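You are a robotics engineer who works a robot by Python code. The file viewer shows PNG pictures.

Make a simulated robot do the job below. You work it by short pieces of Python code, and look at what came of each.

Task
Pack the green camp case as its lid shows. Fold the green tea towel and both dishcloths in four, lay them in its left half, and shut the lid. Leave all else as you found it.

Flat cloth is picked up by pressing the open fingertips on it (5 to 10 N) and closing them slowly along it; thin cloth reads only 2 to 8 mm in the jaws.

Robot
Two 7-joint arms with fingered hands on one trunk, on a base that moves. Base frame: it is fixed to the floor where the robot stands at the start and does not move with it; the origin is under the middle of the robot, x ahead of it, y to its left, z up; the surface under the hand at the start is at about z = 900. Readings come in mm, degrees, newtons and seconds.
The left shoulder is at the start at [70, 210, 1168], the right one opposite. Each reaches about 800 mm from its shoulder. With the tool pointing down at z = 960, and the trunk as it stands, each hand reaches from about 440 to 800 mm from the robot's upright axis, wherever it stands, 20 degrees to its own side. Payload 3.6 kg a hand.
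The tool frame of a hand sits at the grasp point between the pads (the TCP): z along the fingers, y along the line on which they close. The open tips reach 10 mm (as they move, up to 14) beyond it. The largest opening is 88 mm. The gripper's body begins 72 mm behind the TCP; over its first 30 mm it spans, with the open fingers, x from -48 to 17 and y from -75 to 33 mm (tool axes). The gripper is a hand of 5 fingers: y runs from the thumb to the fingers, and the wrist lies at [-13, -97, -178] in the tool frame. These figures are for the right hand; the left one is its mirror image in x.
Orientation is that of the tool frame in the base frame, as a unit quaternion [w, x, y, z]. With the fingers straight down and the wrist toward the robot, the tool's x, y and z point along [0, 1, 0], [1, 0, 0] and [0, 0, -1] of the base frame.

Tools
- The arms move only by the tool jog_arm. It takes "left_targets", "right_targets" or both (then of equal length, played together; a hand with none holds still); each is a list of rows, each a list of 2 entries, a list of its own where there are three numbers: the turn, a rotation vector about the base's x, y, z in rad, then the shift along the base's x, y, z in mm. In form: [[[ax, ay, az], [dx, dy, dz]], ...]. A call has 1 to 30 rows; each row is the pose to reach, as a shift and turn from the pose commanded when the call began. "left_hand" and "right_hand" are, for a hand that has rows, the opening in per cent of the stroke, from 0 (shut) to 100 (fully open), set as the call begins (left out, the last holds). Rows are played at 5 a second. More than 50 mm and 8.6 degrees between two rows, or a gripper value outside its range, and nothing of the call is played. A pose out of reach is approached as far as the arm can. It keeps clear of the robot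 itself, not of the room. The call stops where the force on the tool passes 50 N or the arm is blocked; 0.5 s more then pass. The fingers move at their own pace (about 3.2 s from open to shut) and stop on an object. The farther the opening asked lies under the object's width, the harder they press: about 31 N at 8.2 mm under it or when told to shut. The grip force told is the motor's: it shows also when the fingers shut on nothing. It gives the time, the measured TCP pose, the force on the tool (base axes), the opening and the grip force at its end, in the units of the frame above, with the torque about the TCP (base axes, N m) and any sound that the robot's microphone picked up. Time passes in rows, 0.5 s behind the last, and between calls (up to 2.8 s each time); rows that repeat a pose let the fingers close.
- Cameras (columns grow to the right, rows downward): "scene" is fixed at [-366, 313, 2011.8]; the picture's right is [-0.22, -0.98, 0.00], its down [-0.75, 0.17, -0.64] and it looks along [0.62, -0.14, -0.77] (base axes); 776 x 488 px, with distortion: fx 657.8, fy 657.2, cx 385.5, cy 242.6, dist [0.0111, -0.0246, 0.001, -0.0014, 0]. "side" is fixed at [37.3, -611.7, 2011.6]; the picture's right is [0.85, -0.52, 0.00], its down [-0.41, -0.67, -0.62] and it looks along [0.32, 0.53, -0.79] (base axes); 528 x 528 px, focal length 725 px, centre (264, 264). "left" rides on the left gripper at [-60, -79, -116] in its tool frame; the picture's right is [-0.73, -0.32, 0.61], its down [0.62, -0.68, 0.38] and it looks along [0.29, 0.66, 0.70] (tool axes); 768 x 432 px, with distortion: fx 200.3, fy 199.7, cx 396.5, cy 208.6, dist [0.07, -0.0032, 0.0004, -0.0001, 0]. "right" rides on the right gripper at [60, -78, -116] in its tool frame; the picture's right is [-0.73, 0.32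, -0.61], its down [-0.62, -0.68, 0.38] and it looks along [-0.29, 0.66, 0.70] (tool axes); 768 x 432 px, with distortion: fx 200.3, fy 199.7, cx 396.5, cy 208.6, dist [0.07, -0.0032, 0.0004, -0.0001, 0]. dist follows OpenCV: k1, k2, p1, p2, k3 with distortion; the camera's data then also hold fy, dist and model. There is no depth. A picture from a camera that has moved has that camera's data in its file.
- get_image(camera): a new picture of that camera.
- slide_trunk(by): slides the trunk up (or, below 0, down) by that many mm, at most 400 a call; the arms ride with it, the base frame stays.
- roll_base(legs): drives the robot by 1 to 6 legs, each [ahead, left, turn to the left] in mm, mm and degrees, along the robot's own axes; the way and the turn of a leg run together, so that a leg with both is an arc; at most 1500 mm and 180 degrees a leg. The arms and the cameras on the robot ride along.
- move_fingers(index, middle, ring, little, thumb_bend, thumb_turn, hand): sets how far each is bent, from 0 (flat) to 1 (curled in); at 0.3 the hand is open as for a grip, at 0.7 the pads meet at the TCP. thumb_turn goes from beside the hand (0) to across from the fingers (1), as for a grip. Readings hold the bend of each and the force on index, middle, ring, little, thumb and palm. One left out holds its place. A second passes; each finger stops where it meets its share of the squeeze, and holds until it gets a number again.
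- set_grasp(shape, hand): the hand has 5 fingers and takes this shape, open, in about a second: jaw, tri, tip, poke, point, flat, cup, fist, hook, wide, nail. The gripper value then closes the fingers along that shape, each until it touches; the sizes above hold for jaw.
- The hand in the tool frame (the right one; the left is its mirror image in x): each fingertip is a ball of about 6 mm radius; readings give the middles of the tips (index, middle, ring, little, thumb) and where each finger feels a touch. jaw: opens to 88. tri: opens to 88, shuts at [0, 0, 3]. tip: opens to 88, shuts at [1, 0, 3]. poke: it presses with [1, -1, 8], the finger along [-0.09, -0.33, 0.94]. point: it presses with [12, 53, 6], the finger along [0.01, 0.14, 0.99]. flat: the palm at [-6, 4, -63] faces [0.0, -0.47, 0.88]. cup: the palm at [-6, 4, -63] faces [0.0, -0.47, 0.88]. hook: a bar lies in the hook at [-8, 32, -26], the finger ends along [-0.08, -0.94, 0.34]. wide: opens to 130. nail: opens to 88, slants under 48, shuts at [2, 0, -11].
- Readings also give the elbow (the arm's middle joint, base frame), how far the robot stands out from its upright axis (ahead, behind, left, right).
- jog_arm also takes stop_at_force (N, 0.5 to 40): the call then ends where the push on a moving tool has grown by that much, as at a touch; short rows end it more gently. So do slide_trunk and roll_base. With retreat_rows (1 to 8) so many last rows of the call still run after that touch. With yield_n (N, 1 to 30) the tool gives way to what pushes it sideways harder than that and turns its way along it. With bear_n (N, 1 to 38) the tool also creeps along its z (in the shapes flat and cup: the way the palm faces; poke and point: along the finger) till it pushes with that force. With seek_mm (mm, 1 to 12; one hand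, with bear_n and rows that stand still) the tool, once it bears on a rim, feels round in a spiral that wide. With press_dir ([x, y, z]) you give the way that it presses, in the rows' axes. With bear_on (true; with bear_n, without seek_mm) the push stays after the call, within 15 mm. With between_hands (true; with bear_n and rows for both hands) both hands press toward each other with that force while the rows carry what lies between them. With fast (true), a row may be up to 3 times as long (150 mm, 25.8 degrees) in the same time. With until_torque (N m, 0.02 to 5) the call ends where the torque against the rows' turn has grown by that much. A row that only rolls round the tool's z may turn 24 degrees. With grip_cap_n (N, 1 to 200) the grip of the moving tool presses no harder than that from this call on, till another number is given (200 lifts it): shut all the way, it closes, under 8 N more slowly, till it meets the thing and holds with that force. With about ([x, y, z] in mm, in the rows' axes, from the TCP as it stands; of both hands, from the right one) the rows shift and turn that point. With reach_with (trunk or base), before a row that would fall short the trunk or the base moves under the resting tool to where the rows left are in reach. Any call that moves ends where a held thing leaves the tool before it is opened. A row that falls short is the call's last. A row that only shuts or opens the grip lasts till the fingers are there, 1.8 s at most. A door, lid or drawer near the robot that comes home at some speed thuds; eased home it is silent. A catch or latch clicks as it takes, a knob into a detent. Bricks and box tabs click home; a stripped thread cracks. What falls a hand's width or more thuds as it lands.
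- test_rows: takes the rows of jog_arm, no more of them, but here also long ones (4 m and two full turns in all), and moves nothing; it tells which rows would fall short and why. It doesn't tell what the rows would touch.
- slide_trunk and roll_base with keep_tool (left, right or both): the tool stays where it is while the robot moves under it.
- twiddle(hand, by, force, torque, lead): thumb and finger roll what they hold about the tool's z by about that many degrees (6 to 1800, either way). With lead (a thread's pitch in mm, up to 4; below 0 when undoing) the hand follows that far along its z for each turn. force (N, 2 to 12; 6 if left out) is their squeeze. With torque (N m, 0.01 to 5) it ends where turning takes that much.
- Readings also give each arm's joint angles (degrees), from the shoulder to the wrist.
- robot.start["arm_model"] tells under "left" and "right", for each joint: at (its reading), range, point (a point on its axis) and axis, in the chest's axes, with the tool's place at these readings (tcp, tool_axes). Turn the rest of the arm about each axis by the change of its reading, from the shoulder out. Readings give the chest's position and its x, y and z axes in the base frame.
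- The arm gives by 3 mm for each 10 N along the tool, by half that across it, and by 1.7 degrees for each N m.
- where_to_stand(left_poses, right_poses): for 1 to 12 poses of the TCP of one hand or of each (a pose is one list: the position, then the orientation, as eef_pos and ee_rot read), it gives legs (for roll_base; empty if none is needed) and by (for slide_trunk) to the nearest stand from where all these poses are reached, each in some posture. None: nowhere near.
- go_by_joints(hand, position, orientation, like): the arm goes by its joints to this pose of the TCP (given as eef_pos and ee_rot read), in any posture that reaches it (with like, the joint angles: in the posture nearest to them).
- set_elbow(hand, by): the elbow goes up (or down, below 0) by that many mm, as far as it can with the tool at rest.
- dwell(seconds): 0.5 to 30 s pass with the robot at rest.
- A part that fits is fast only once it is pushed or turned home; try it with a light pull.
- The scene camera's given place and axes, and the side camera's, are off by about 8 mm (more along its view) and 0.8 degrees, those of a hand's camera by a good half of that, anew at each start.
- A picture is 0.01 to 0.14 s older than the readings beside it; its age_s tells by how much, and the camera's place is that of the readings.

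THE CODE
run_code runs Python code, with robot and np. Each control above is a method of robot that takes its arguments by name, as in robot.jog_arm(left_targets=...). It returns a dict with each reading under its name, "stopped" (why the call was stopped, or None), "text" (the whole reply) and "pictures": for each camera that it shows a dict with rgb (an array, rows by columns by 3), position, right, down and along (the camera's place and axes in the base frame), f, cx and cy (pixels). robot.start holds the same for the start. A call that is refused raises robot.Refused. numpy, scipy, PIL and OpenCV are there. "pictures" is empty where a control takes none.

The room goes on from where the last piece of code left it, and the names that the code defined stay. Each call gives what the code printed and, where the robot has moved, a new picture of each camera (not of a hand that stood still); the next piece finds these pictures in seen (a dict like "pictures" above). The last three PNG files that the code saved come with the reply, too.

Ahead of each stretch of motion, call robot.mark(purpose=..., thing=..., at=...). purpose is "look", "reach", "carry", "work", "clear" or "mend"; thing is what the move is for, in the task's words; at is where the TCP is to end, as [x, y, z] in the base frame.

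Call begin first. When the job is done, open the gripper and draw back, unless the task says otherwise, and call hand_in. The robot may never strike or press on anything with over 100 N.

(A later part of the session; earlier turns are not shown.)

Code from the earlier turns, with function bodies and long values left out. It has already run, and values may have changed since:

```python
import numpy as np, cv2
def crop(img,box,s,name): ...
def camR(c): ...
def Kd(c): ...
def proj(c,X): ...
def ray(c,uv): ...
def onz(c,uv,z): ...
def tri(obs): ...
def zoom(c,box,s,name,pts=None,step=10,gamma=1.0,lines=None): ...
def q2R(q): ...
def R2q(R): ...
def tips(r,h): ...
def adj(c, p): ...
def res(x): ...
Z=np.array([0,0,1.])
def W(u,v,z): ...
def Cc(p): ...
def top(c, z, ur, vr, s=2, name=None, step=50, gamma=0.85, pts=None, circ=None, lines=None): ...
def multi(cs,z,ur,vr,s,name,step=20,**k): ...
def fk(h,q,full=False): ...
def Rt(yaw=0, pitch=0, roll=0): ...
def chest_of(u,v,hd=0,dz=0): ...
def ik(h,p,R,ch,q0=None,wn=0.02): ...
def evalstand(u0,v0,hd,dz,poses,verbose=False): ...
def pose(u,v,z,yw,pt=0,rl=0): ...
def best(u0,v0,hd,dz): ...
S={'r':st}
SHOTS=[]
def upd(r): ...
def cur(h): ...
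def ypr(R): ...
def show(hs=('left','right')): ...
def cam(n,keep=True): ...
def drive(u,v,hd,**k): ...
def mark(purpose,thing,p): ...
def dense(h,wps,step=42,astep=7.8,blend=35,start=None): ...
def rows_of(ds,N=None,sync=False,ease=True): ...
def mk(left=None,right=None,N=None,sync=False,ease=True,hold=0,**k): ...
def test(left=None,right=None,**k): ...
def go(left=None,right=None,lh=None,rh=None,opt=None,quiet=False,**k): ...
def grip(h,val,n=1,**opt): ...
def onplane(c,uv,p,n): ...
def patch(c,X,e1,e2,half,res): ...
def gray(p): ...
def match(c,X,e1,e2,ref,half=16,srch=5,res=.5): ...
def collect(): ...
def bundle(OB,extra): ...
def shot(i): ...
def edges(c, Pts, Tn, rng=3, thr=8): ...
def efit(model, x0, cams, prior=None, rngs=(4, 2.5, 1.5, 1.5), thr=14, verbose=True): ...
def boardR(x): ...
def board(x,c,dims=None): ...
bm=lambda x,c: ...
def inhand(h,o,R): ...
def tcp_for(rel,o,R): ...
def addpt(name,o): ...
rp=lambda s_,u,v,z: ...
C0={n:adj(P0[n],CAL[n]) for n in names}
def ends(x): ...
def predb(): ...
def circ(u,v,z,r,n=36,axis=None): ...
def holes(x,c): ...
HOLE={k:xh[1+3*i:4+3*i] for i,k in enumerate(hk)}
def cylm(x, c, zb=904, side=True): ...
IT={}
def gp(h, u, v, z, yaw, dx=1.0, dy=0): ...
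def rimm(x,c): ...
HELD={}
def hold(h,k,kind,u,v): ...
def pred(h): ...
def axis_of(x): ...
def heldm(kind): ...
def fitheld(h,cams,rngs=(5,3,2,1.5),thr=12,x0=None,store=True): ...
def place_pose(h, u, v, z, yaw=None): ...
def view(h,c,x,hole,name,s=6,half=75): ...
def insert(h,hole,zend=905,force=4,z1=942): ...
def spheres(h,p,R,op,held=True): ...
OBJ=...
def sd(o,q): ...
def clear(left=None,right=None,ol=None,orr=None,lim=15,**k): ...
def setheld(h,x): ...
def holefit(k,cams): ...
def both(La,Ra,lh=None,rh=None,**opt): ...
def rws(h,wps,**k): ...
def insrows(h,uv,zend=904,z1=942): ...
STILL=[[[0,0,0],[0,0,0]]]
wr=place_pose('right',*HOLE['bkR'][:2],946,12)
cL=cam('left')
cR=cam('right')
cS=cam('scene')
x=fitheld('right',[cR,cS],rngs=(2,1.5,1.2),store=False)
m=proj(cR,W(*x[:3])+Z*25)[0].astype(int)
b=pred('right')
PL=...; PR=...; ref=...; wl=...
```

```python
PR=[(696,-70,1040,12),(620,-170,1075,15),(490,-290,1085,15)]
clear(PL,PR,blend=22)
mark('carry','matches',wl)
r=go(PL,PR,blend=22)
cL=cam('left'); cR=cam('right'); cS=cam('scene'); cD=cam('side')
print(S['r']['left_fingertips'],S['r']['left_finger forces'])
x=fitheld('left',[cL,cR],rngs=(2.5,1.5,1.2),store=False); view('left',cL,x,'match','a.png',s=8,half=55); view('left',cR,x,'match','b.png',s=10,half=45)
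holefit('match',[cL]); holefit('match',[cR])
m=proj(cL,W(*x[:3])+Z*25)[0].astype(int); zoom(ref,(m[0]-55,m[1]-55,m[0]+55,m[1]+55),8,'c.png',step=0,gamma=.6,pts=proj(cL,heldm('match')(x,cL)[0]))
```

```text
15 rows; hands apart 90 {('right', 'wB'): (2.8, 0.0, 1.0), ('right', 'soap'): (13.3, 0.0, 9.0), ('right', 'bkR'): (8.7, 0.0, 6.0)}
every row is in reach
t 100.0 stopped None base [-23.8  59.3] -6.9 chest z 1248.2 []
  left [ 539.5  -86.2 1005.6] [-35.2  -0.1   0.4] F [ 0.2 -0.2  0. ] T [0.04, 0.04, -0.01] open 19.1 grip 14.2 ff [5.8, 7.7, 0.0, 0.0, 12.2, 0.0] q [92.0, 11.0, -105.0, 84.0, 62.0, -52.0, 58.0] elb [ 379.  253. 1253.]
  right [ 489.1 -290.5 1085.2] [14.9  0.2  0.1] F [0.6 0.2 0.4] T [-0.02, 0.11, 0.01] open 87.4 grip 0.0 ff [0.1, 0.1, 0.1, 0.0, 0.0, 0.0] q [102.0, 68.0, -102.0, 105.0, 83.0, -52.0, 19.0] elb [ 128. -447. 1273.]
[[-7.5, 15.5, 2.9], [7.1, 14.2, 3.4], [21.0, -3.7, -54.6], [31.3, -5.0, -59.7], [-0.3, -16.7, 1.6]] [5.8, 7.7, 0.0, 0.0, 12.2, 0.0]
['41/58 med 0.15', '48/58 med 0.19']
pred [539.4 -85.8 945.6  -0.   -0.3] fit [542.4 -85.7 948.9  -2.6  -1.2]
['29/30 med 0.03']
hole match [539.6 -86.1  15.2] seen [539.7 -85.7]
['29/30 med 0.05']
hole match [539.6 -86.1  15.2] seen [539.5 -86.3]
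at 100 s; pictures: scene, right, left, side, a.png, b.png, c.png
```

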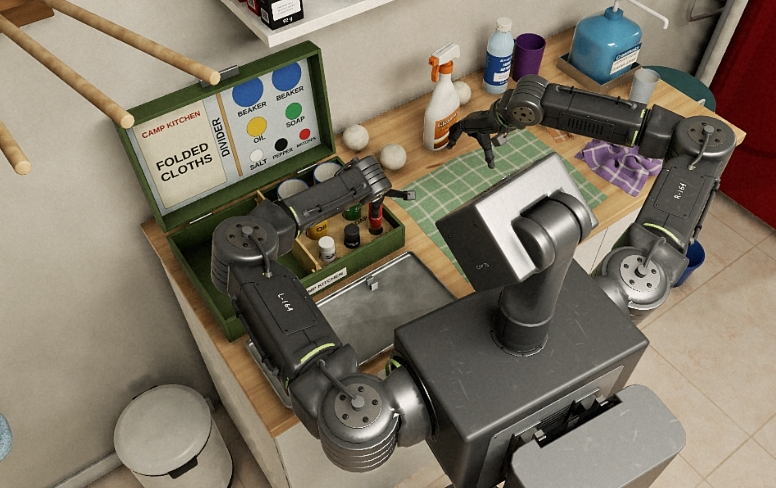

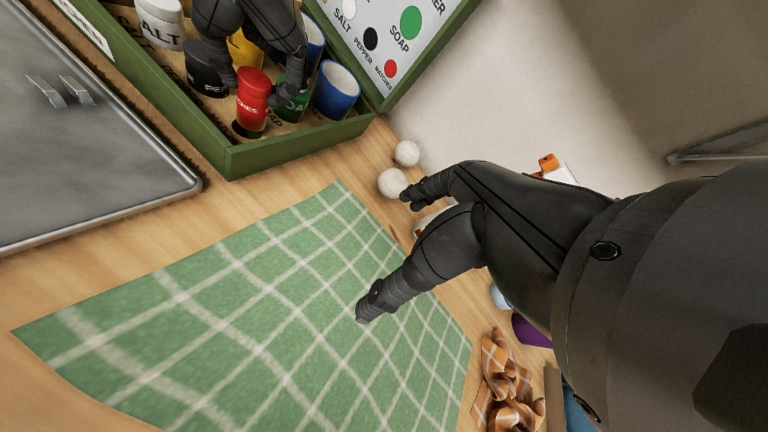

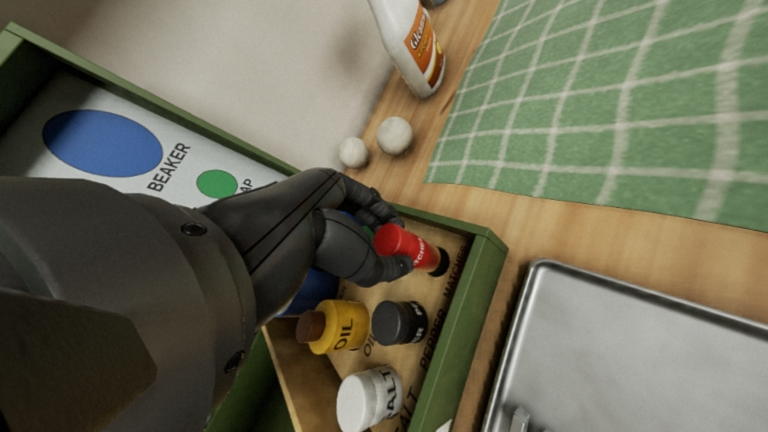

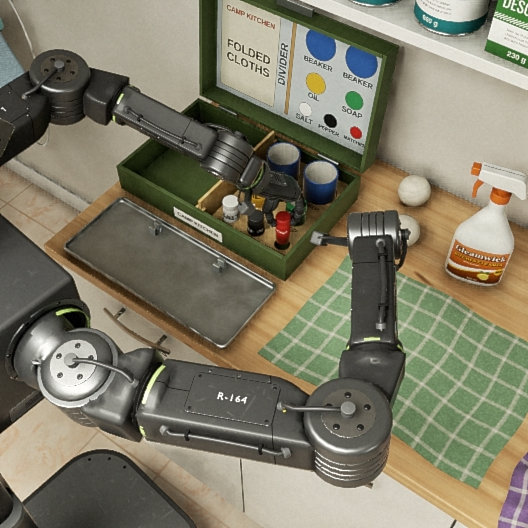

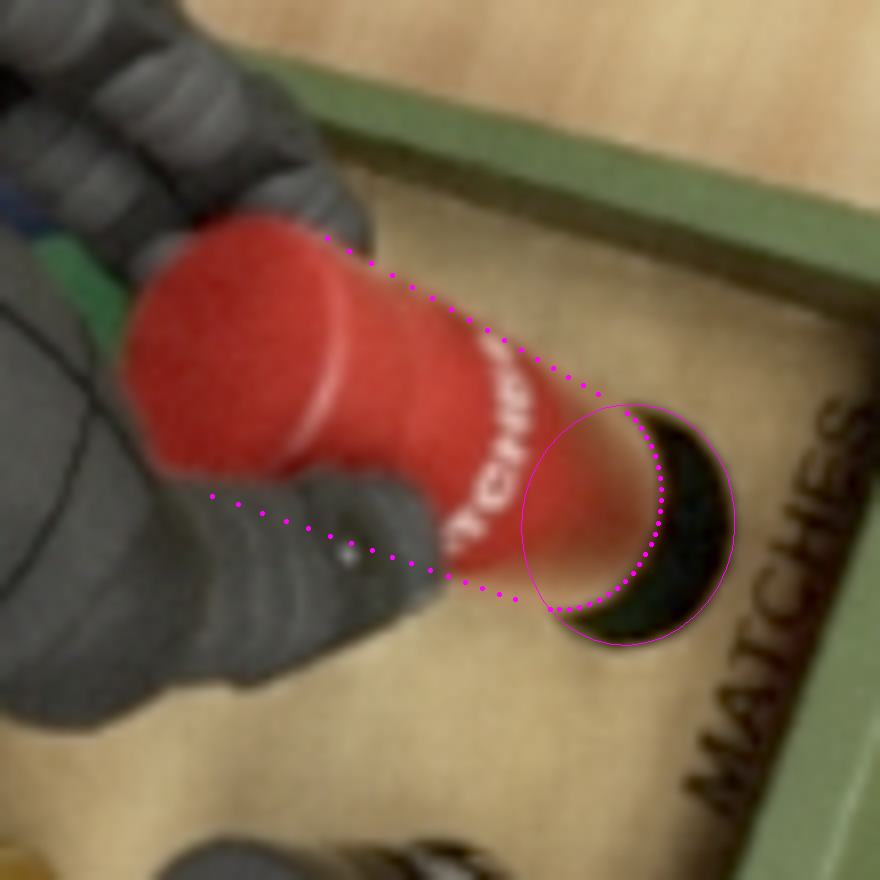

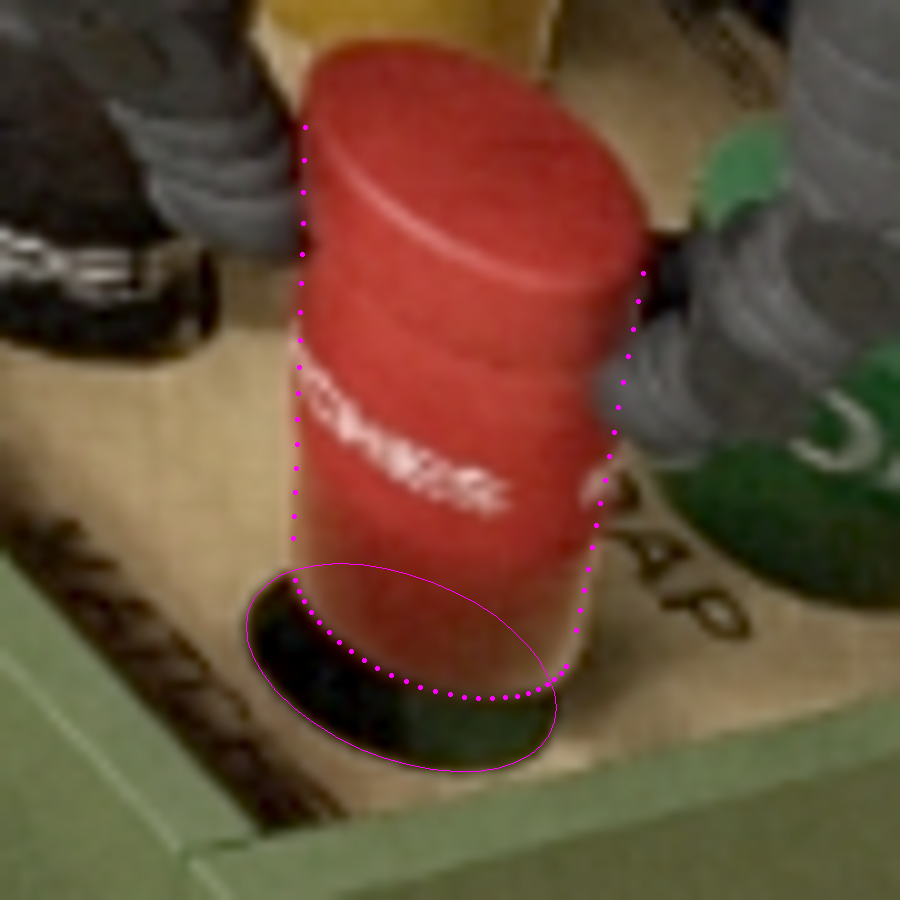

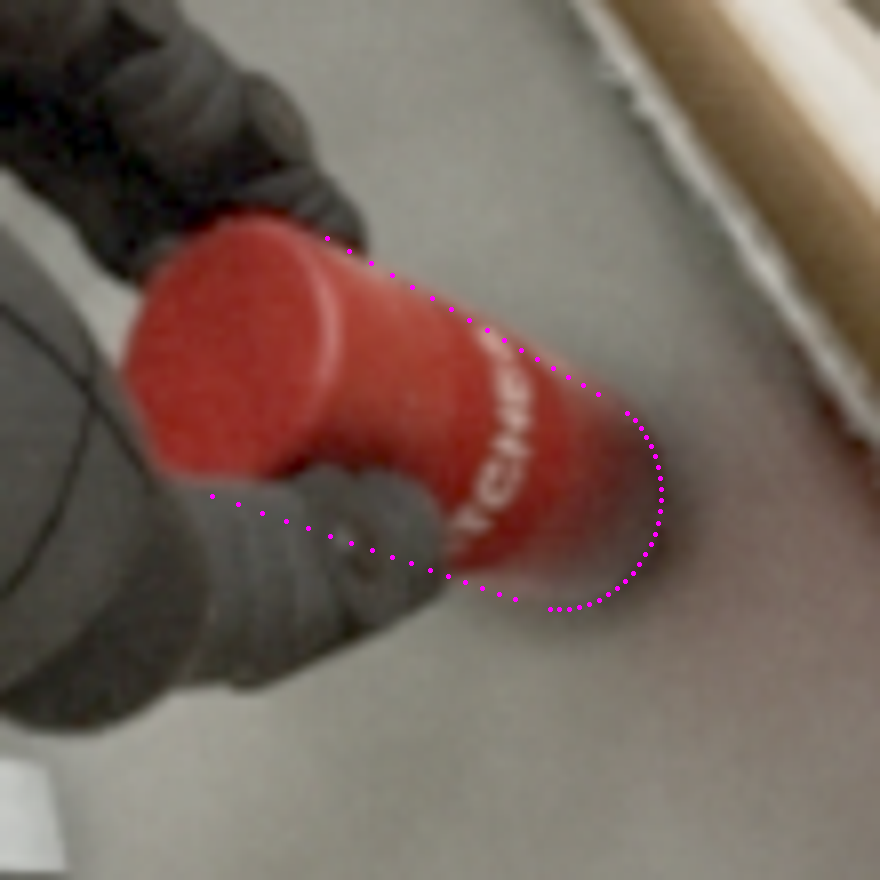

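```python
setheld('left',np.array([542.4,-85.7,947.5,-2.6,-1.1]))
r=go(left=[place_pose('left',539.6,-86,943)+({'step':2.5},),place_pose('left',539.6,-86,904)+({'step':5},)],blend=.5,astep=2,opt=dict(stop_at_force=4))
b=pred('left'); print(b)
if b[2]<911:
    del HELD['left']; OBJ['match']=('cyl',(539.6,-86),13.7,977); c=Cc(cur('left')[0])
    mark('clear','matches',(535,-85,1040))
    r=upd(robot.jog_arm(left_targets=STILL*5+rws('left',[(c[0],c[1],1010,-35),(515,-70,1060,-30)],step=30,blend=15),left_hand=43)); show(['left'])
cS=cam('scene'); cD=cam('side'); cL=cam('left'); cR=cam('right')
top(cS,902,(280,800),(-1000,-140),1.7,'a.png')
zoom(cL,(250,150,560,432),4,'b.png',step=0,gamma=.8)
```

```text
t 102.6 stopped None base [-23.8  59.3] -6.9 chest z 1248.3 []
  left [539.6 -85.7 965. ] [-34.9  -1.5  -2.3] F [0.  0.  4.1] T [0.01, -0.07, 0.03] open 19.1 grip 14.0 ff [5.8, 8.1, 0.0, 0.0, 11.8, 0.0] q [87.0, 11.0, -105.0, 80.0, 61.0, -49.0, 57.0] elb [ 378.  251. 1225.]
[539.8 -86.6 906.8   0.1   0.3]
t 106.1 stopped None base [-23.8  59.3] -6.9 chest z 1248.8 []
  left [ 514.5  -69.5 1057.5] [-29.9   0.2   0.2] F [-0.2 -0.1 -0.4] T [0.0, -0.04, -0.01] open 37.4 grip 0.1 ff [0.0, 0.0, 0.0, 0.0, 0.0, 0.0] q [98.0, 15.0, -102.0, 94.0, 62.0, -61.0, 67.0] elb [ 377.  275. 1284.]
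at 106 s; pictures: scene, left, side, a.png, b.png
```

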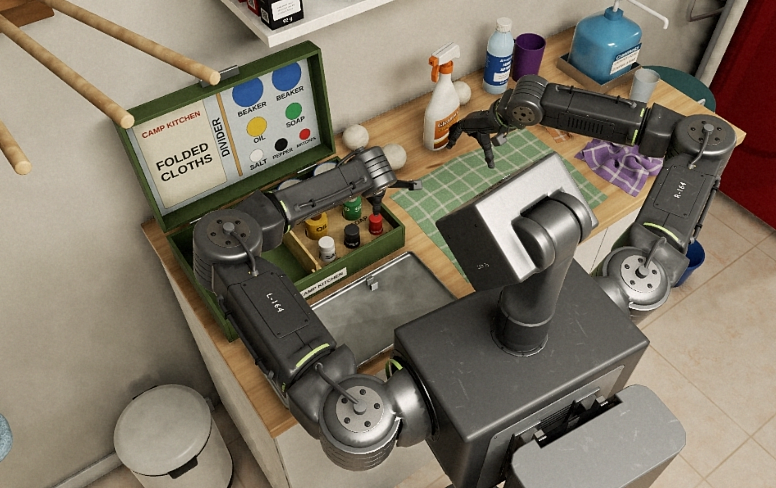

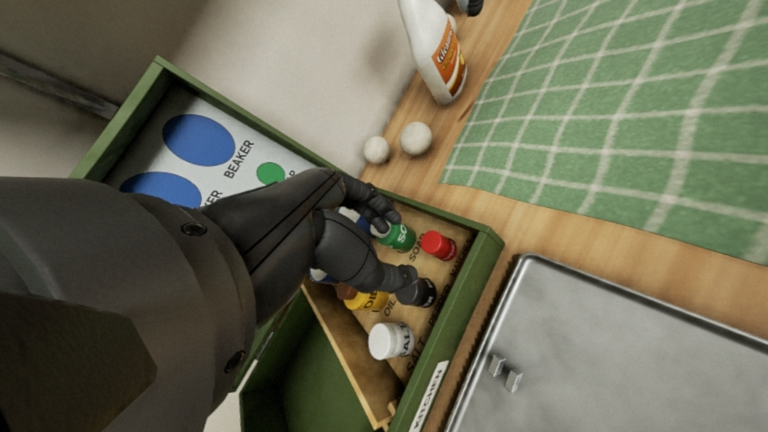

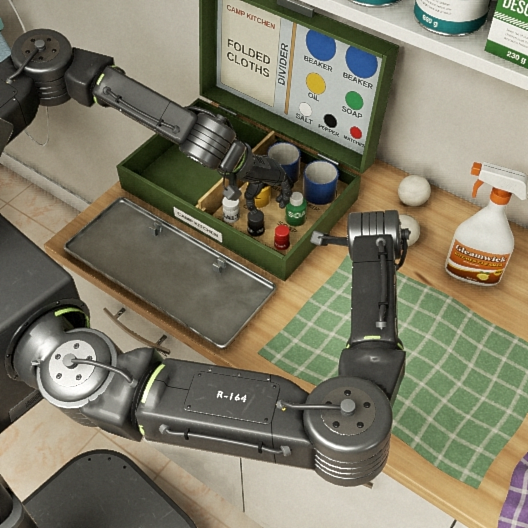

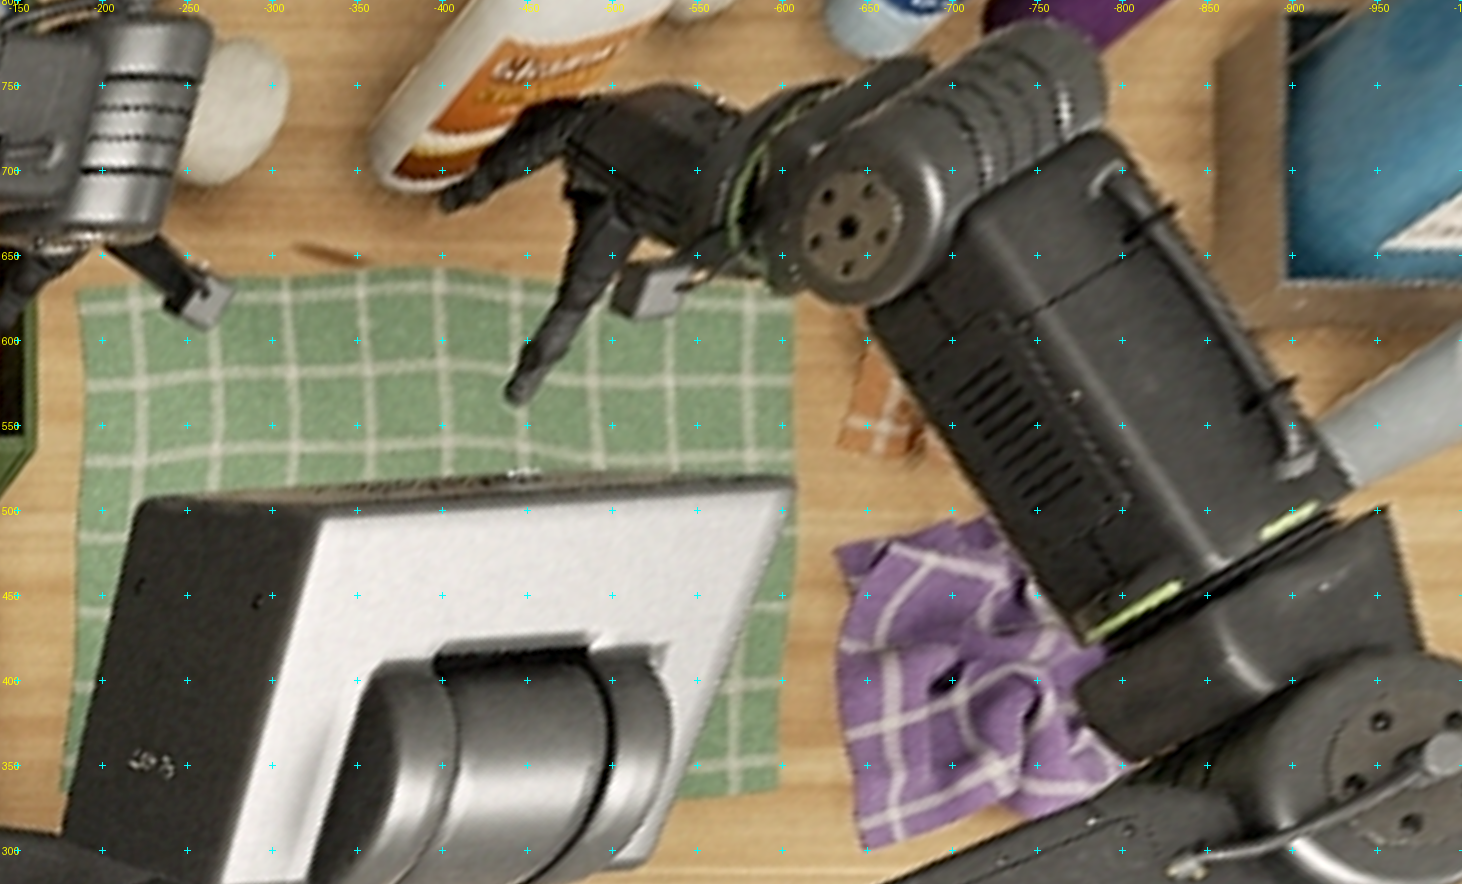

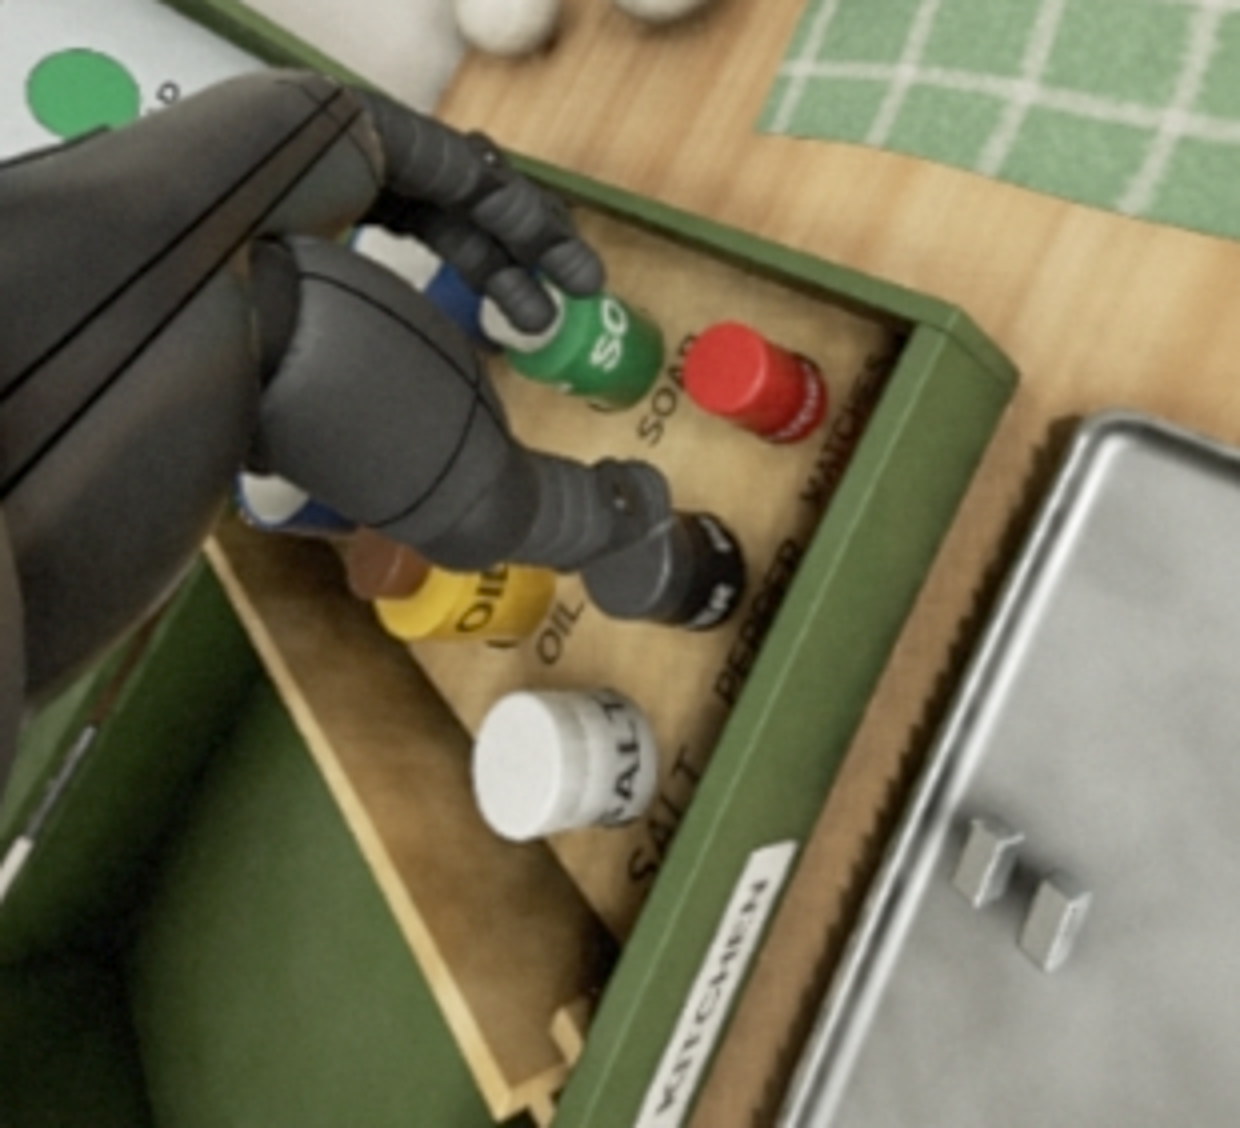

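```python
idx=[i for i,(n,c,t) in enumerate(SHOTS) if n=='scene' and abs(t-34.5)<.1][0]; cs0=shot(idx)
top(cs0,903,(270,800),(-1080,-560),2.4,'a.png')
zoom(cs0,(490,50,740,210),6,'b.png',step=0)
top(shot(7),902,(280,720),(-700,-120),2.4,'c.png')
```

```text
at 106 s; pictures: a.png, b.png, c.png
```

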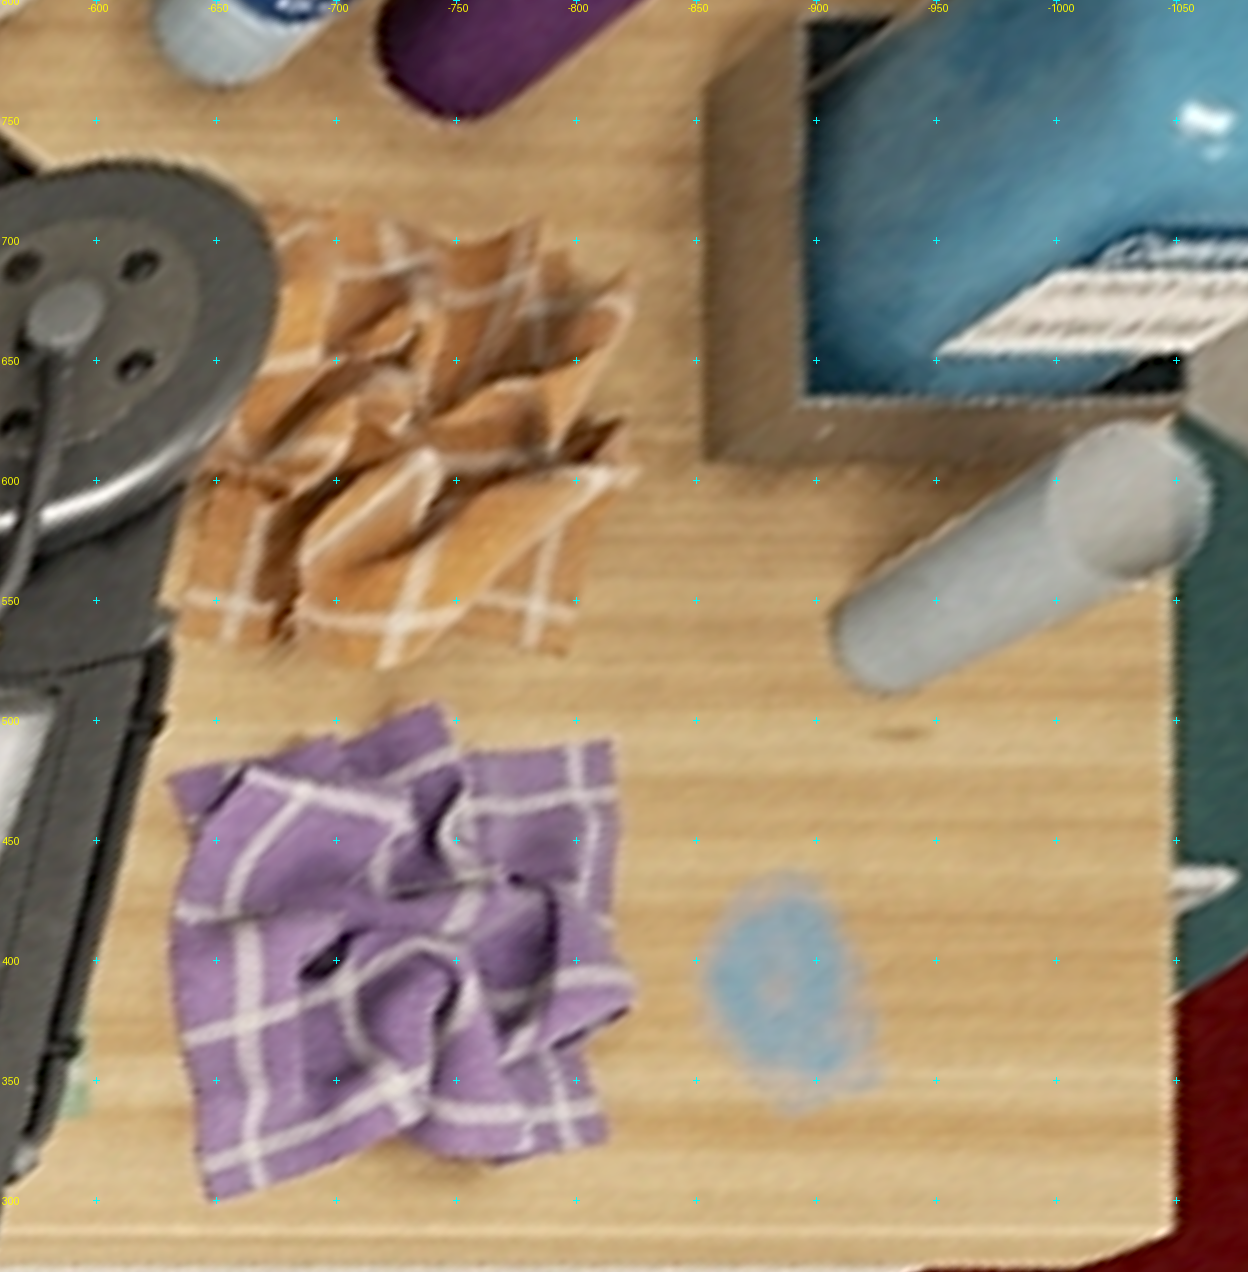

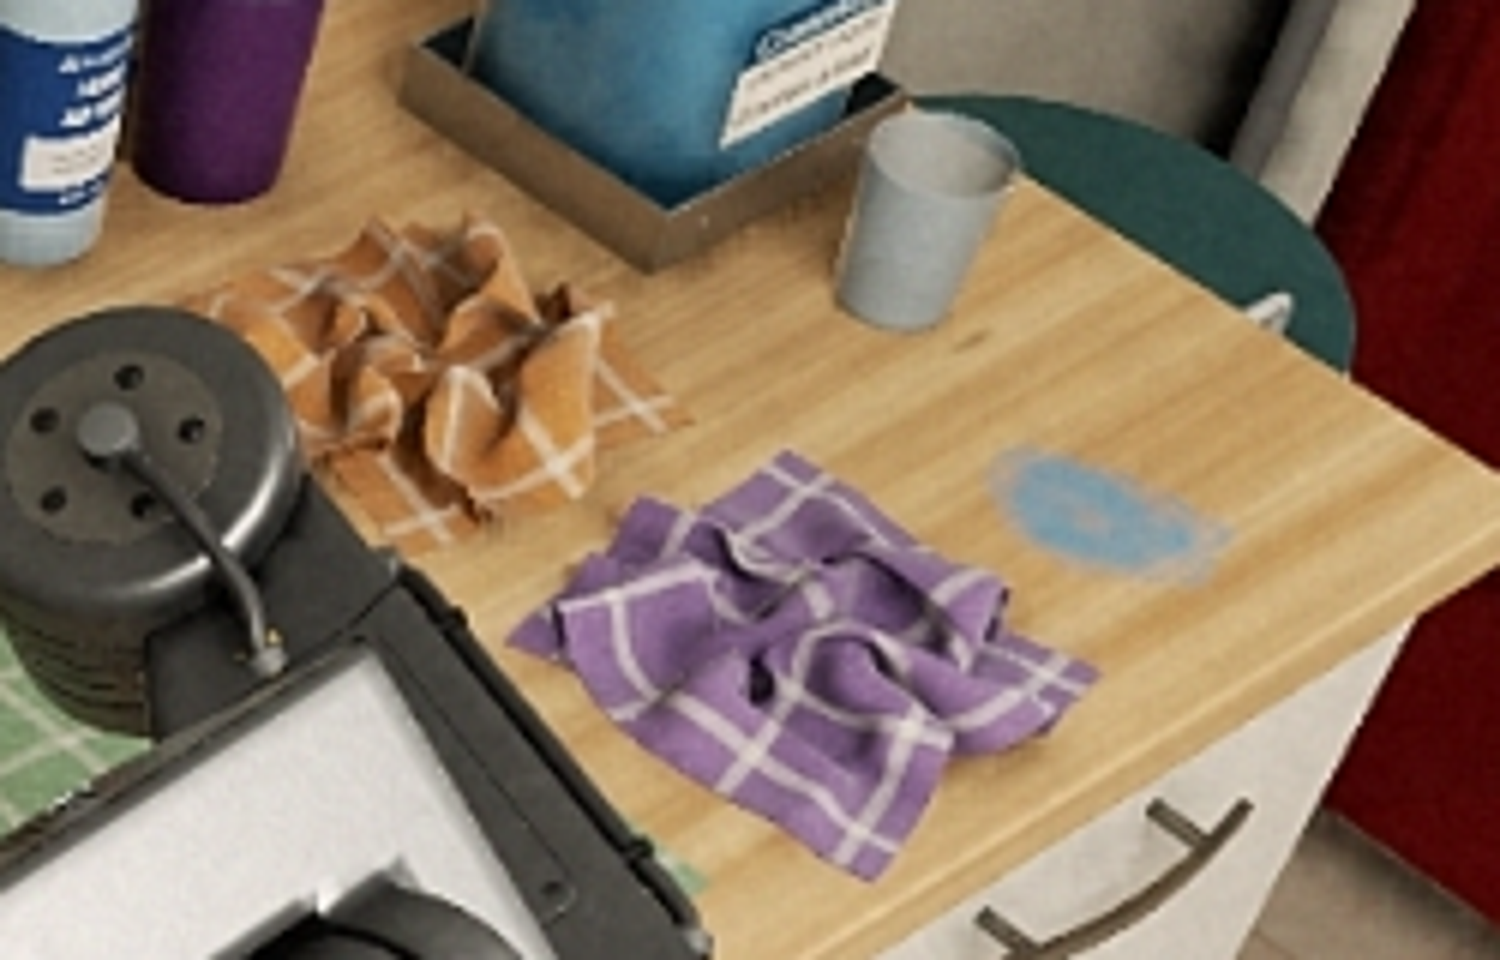

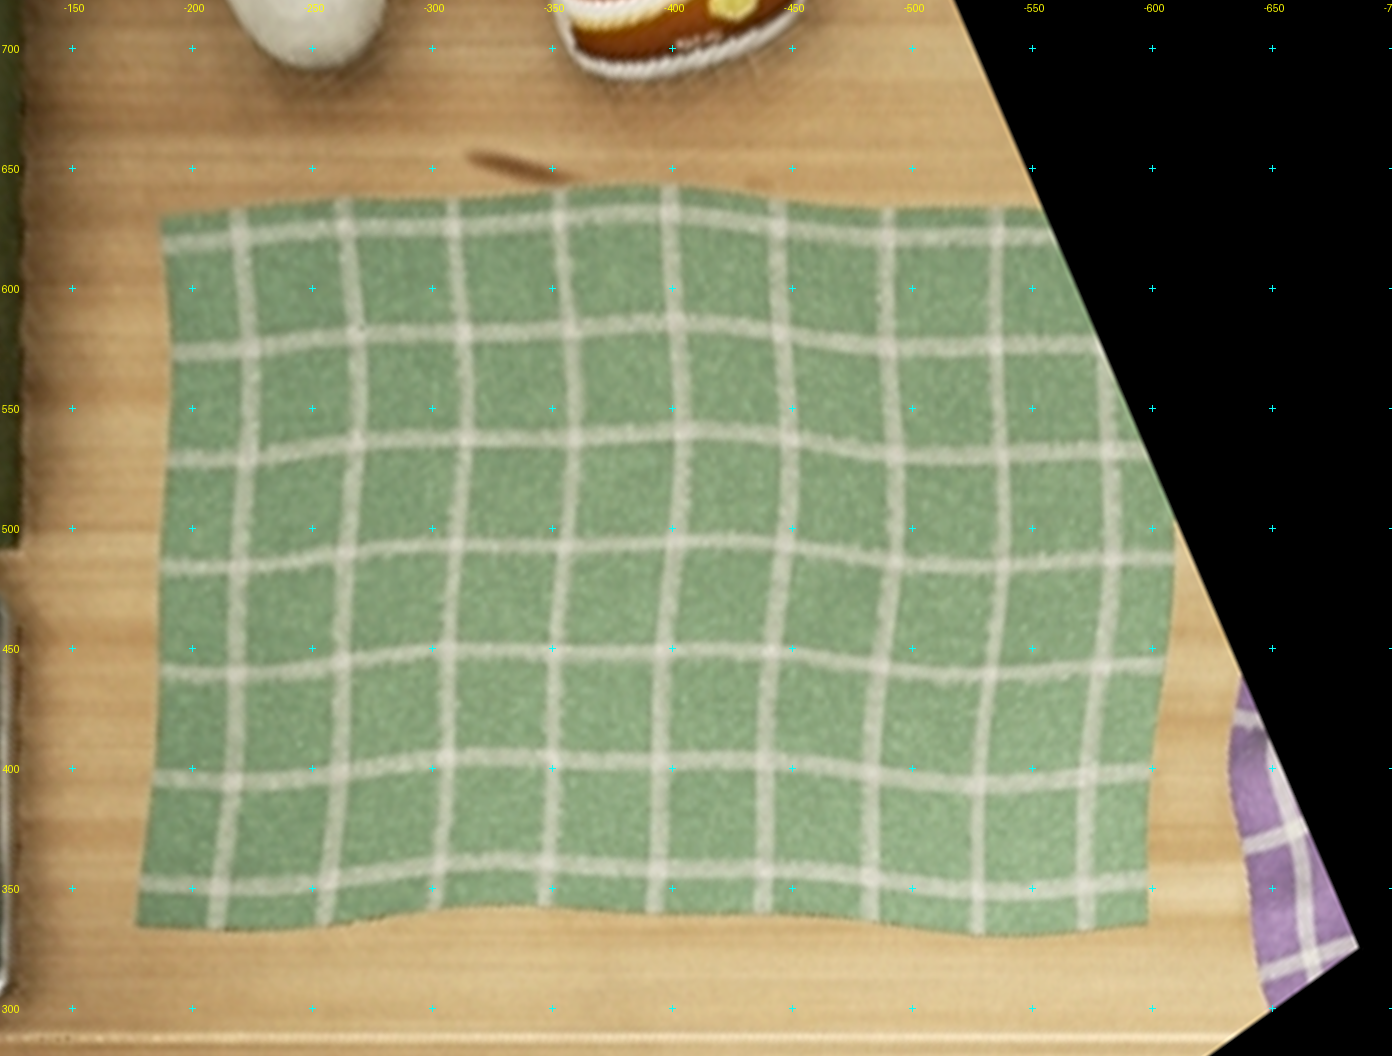

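```python
print('bucket',Cc(onz(C0['scene'],(685,250),250)),Cc(onz(C0['scene'],(680,286),0)))
def ev(stand,ps):
    out=[]
    for h,n,u,v,z,*o in ps:
        q,e,m,el=ik(h,W(u,v,z),Rt(*o),chest_of(*stand)); 
        if e>1:
            for q0 in ([85,20,-90,60,80,-50,10],[90,60,-110,120,70,-40,20],[88,18,-91,40,131,-75,-80]):
                q,e,m,el=ik(h,W(u,v,z),Rt(*o),chest_of(*stand),q0=q0)
                if e<1: break
        out.append(f"{h[0]}.{n}:{'X%d'%e if e>1 else int(m)}")
    print(stand,' '.join(out))
ps=[('left','far',620,-205,908,-10),('right','far',622,-588,908,10),('left','near',335,-197,915,-10),('right','near',335,-580,915,10),('left','mid',480,-200,1040,-10),
    ('left','f2a',465,-585,908,-70),('right','f2a',355,-585,908,70),('left','f2b',465,-185,915,-70),('right','f2b',355,-185,915,70),('right','one',410,-585,908,90),('right','oneb',410,-185,915,90),('left','one',410,-195,908,-90),('left','oneb',410,-590,915,-90)]
for stand in [(-40,-390,0,40),(-60,-390,0,40),(-60,-390,0,80),(-80,-390,0,40)]: ev(stand,ps)
```

```text
bucket [[  338.1 -1227.1   250. ]] [[  316.3 -1305.8     0. ]]
(-40, -390, 0, 40) l.far:29 r.far:29 l.near:0 r.near:0 l.mid:17 l.f2a:19 r.f2a:21 l.f2b:27 r.f2b:22 r.one:22 r.oneb:19 l.one:22 l.oneb:21
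(-60, -390, 0, 40) l.far:29 r.far:30 l.near:4 r.near:4 l.mid:18 l.f2a:17 r.f2a:25 l.f2b:26 r.f2b:22 r.one:21 r.oneb:17 l.one:21 l.oneb:19
(-60, -390, 0, 80) l.far:32 r.far:33 l.near:8 r.near:8 l.mid:20 l.f2a:15 r.f2a:29 l.f2b:27 r.f2b:22 r.one:23 r.oneb:16 l.one:23 l.oneb:18
(-80, -390, 0, 40) l.far:30 r.far:31 l.near:8 r.near:8 l.mid:19 l.f2a:14 r.f2a:30 l.f2b:25 r.f2b:22 r.one:20 r.oneb:15 l.one:20 l.oneb:17
at 106 s; pictures: none, as the robot has not moved
```

```python
mark('reach','green tea towel',(612,-205,915))
r=drive(-70,-390,0); show()
PL=[(590,-230,1010,-12),(611,-205,960,-8),(611,-205,925,-8,{'step':20})]
PR=[(590,-600,1010,10),(613,-588,960,8),(613,-588,925,8,{'step':20})]
clear(PL,PR,ol=36,orr=60,blend=25)
```

```text
t 109.5 stopped None base [ -73.4 -394.6] -0.4 chest z 1248.8 []
  left [ 477.4 -457.7 1057.2] [-23.2   0.1   0.2] F [0.1 0.1 0.1] T [-0.01, 0.02, -0.02] open 37.4 grip 0.2 ff [0.0, 0.1, 0.0, 0.1, 0.1, 0.1] q [98.0, 15.0, -102.0, 94.0, 62.0, -61.0, 67.0] elb [ 301. -131. 1284.]
  right [ 478.4 -680.1 1084.7] [21.6  0.1  0. ] F [ 0.6 -0.6  0.2] T [0.03, 0.11, 0.06] open 87.4 grip 0.2 ff [0.1, 0.0, 0.0, 0.0, 0.1, 0.0] q [104.0, 67.0, -104.0, 105.0, 83.0, -52.0, 19.0] elb [ 138. -875. 1276.]
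11 rows; hands apart 129 {}
every row is in reach
at 110 s; pictures: scene, right, left, side
```

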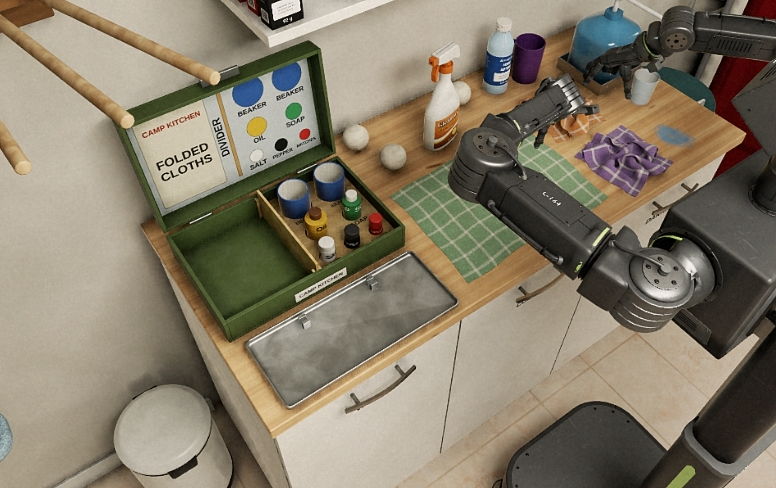

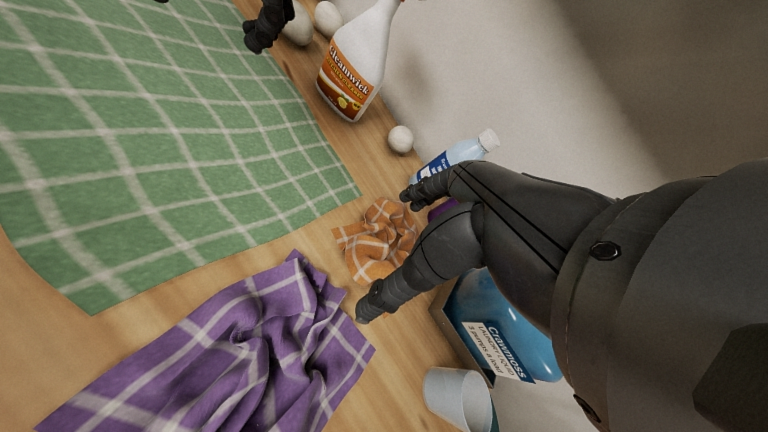

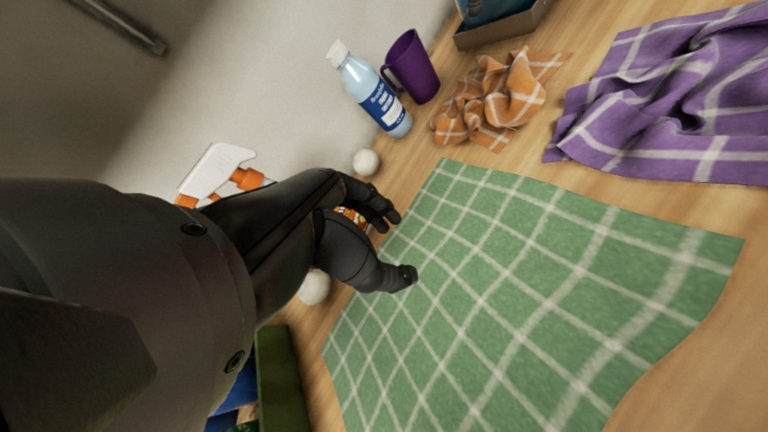

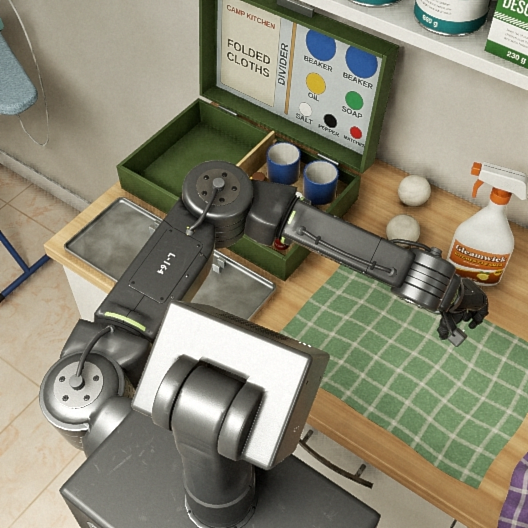

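```python
cS=cam('scene'); cD=cam('side'); cL=cam('left'); cR=cam('right'); DISH=(cL,cR,cS)
multi([cL,cR],902,(280,740),(-900,-560),2.2,'a.png',step=50)
multi([cS,cR],902,(280,700),(-640,-140),1.6,'b.png',step=50)
```

```text
at 110 s; pictures: a.png, b.png
```

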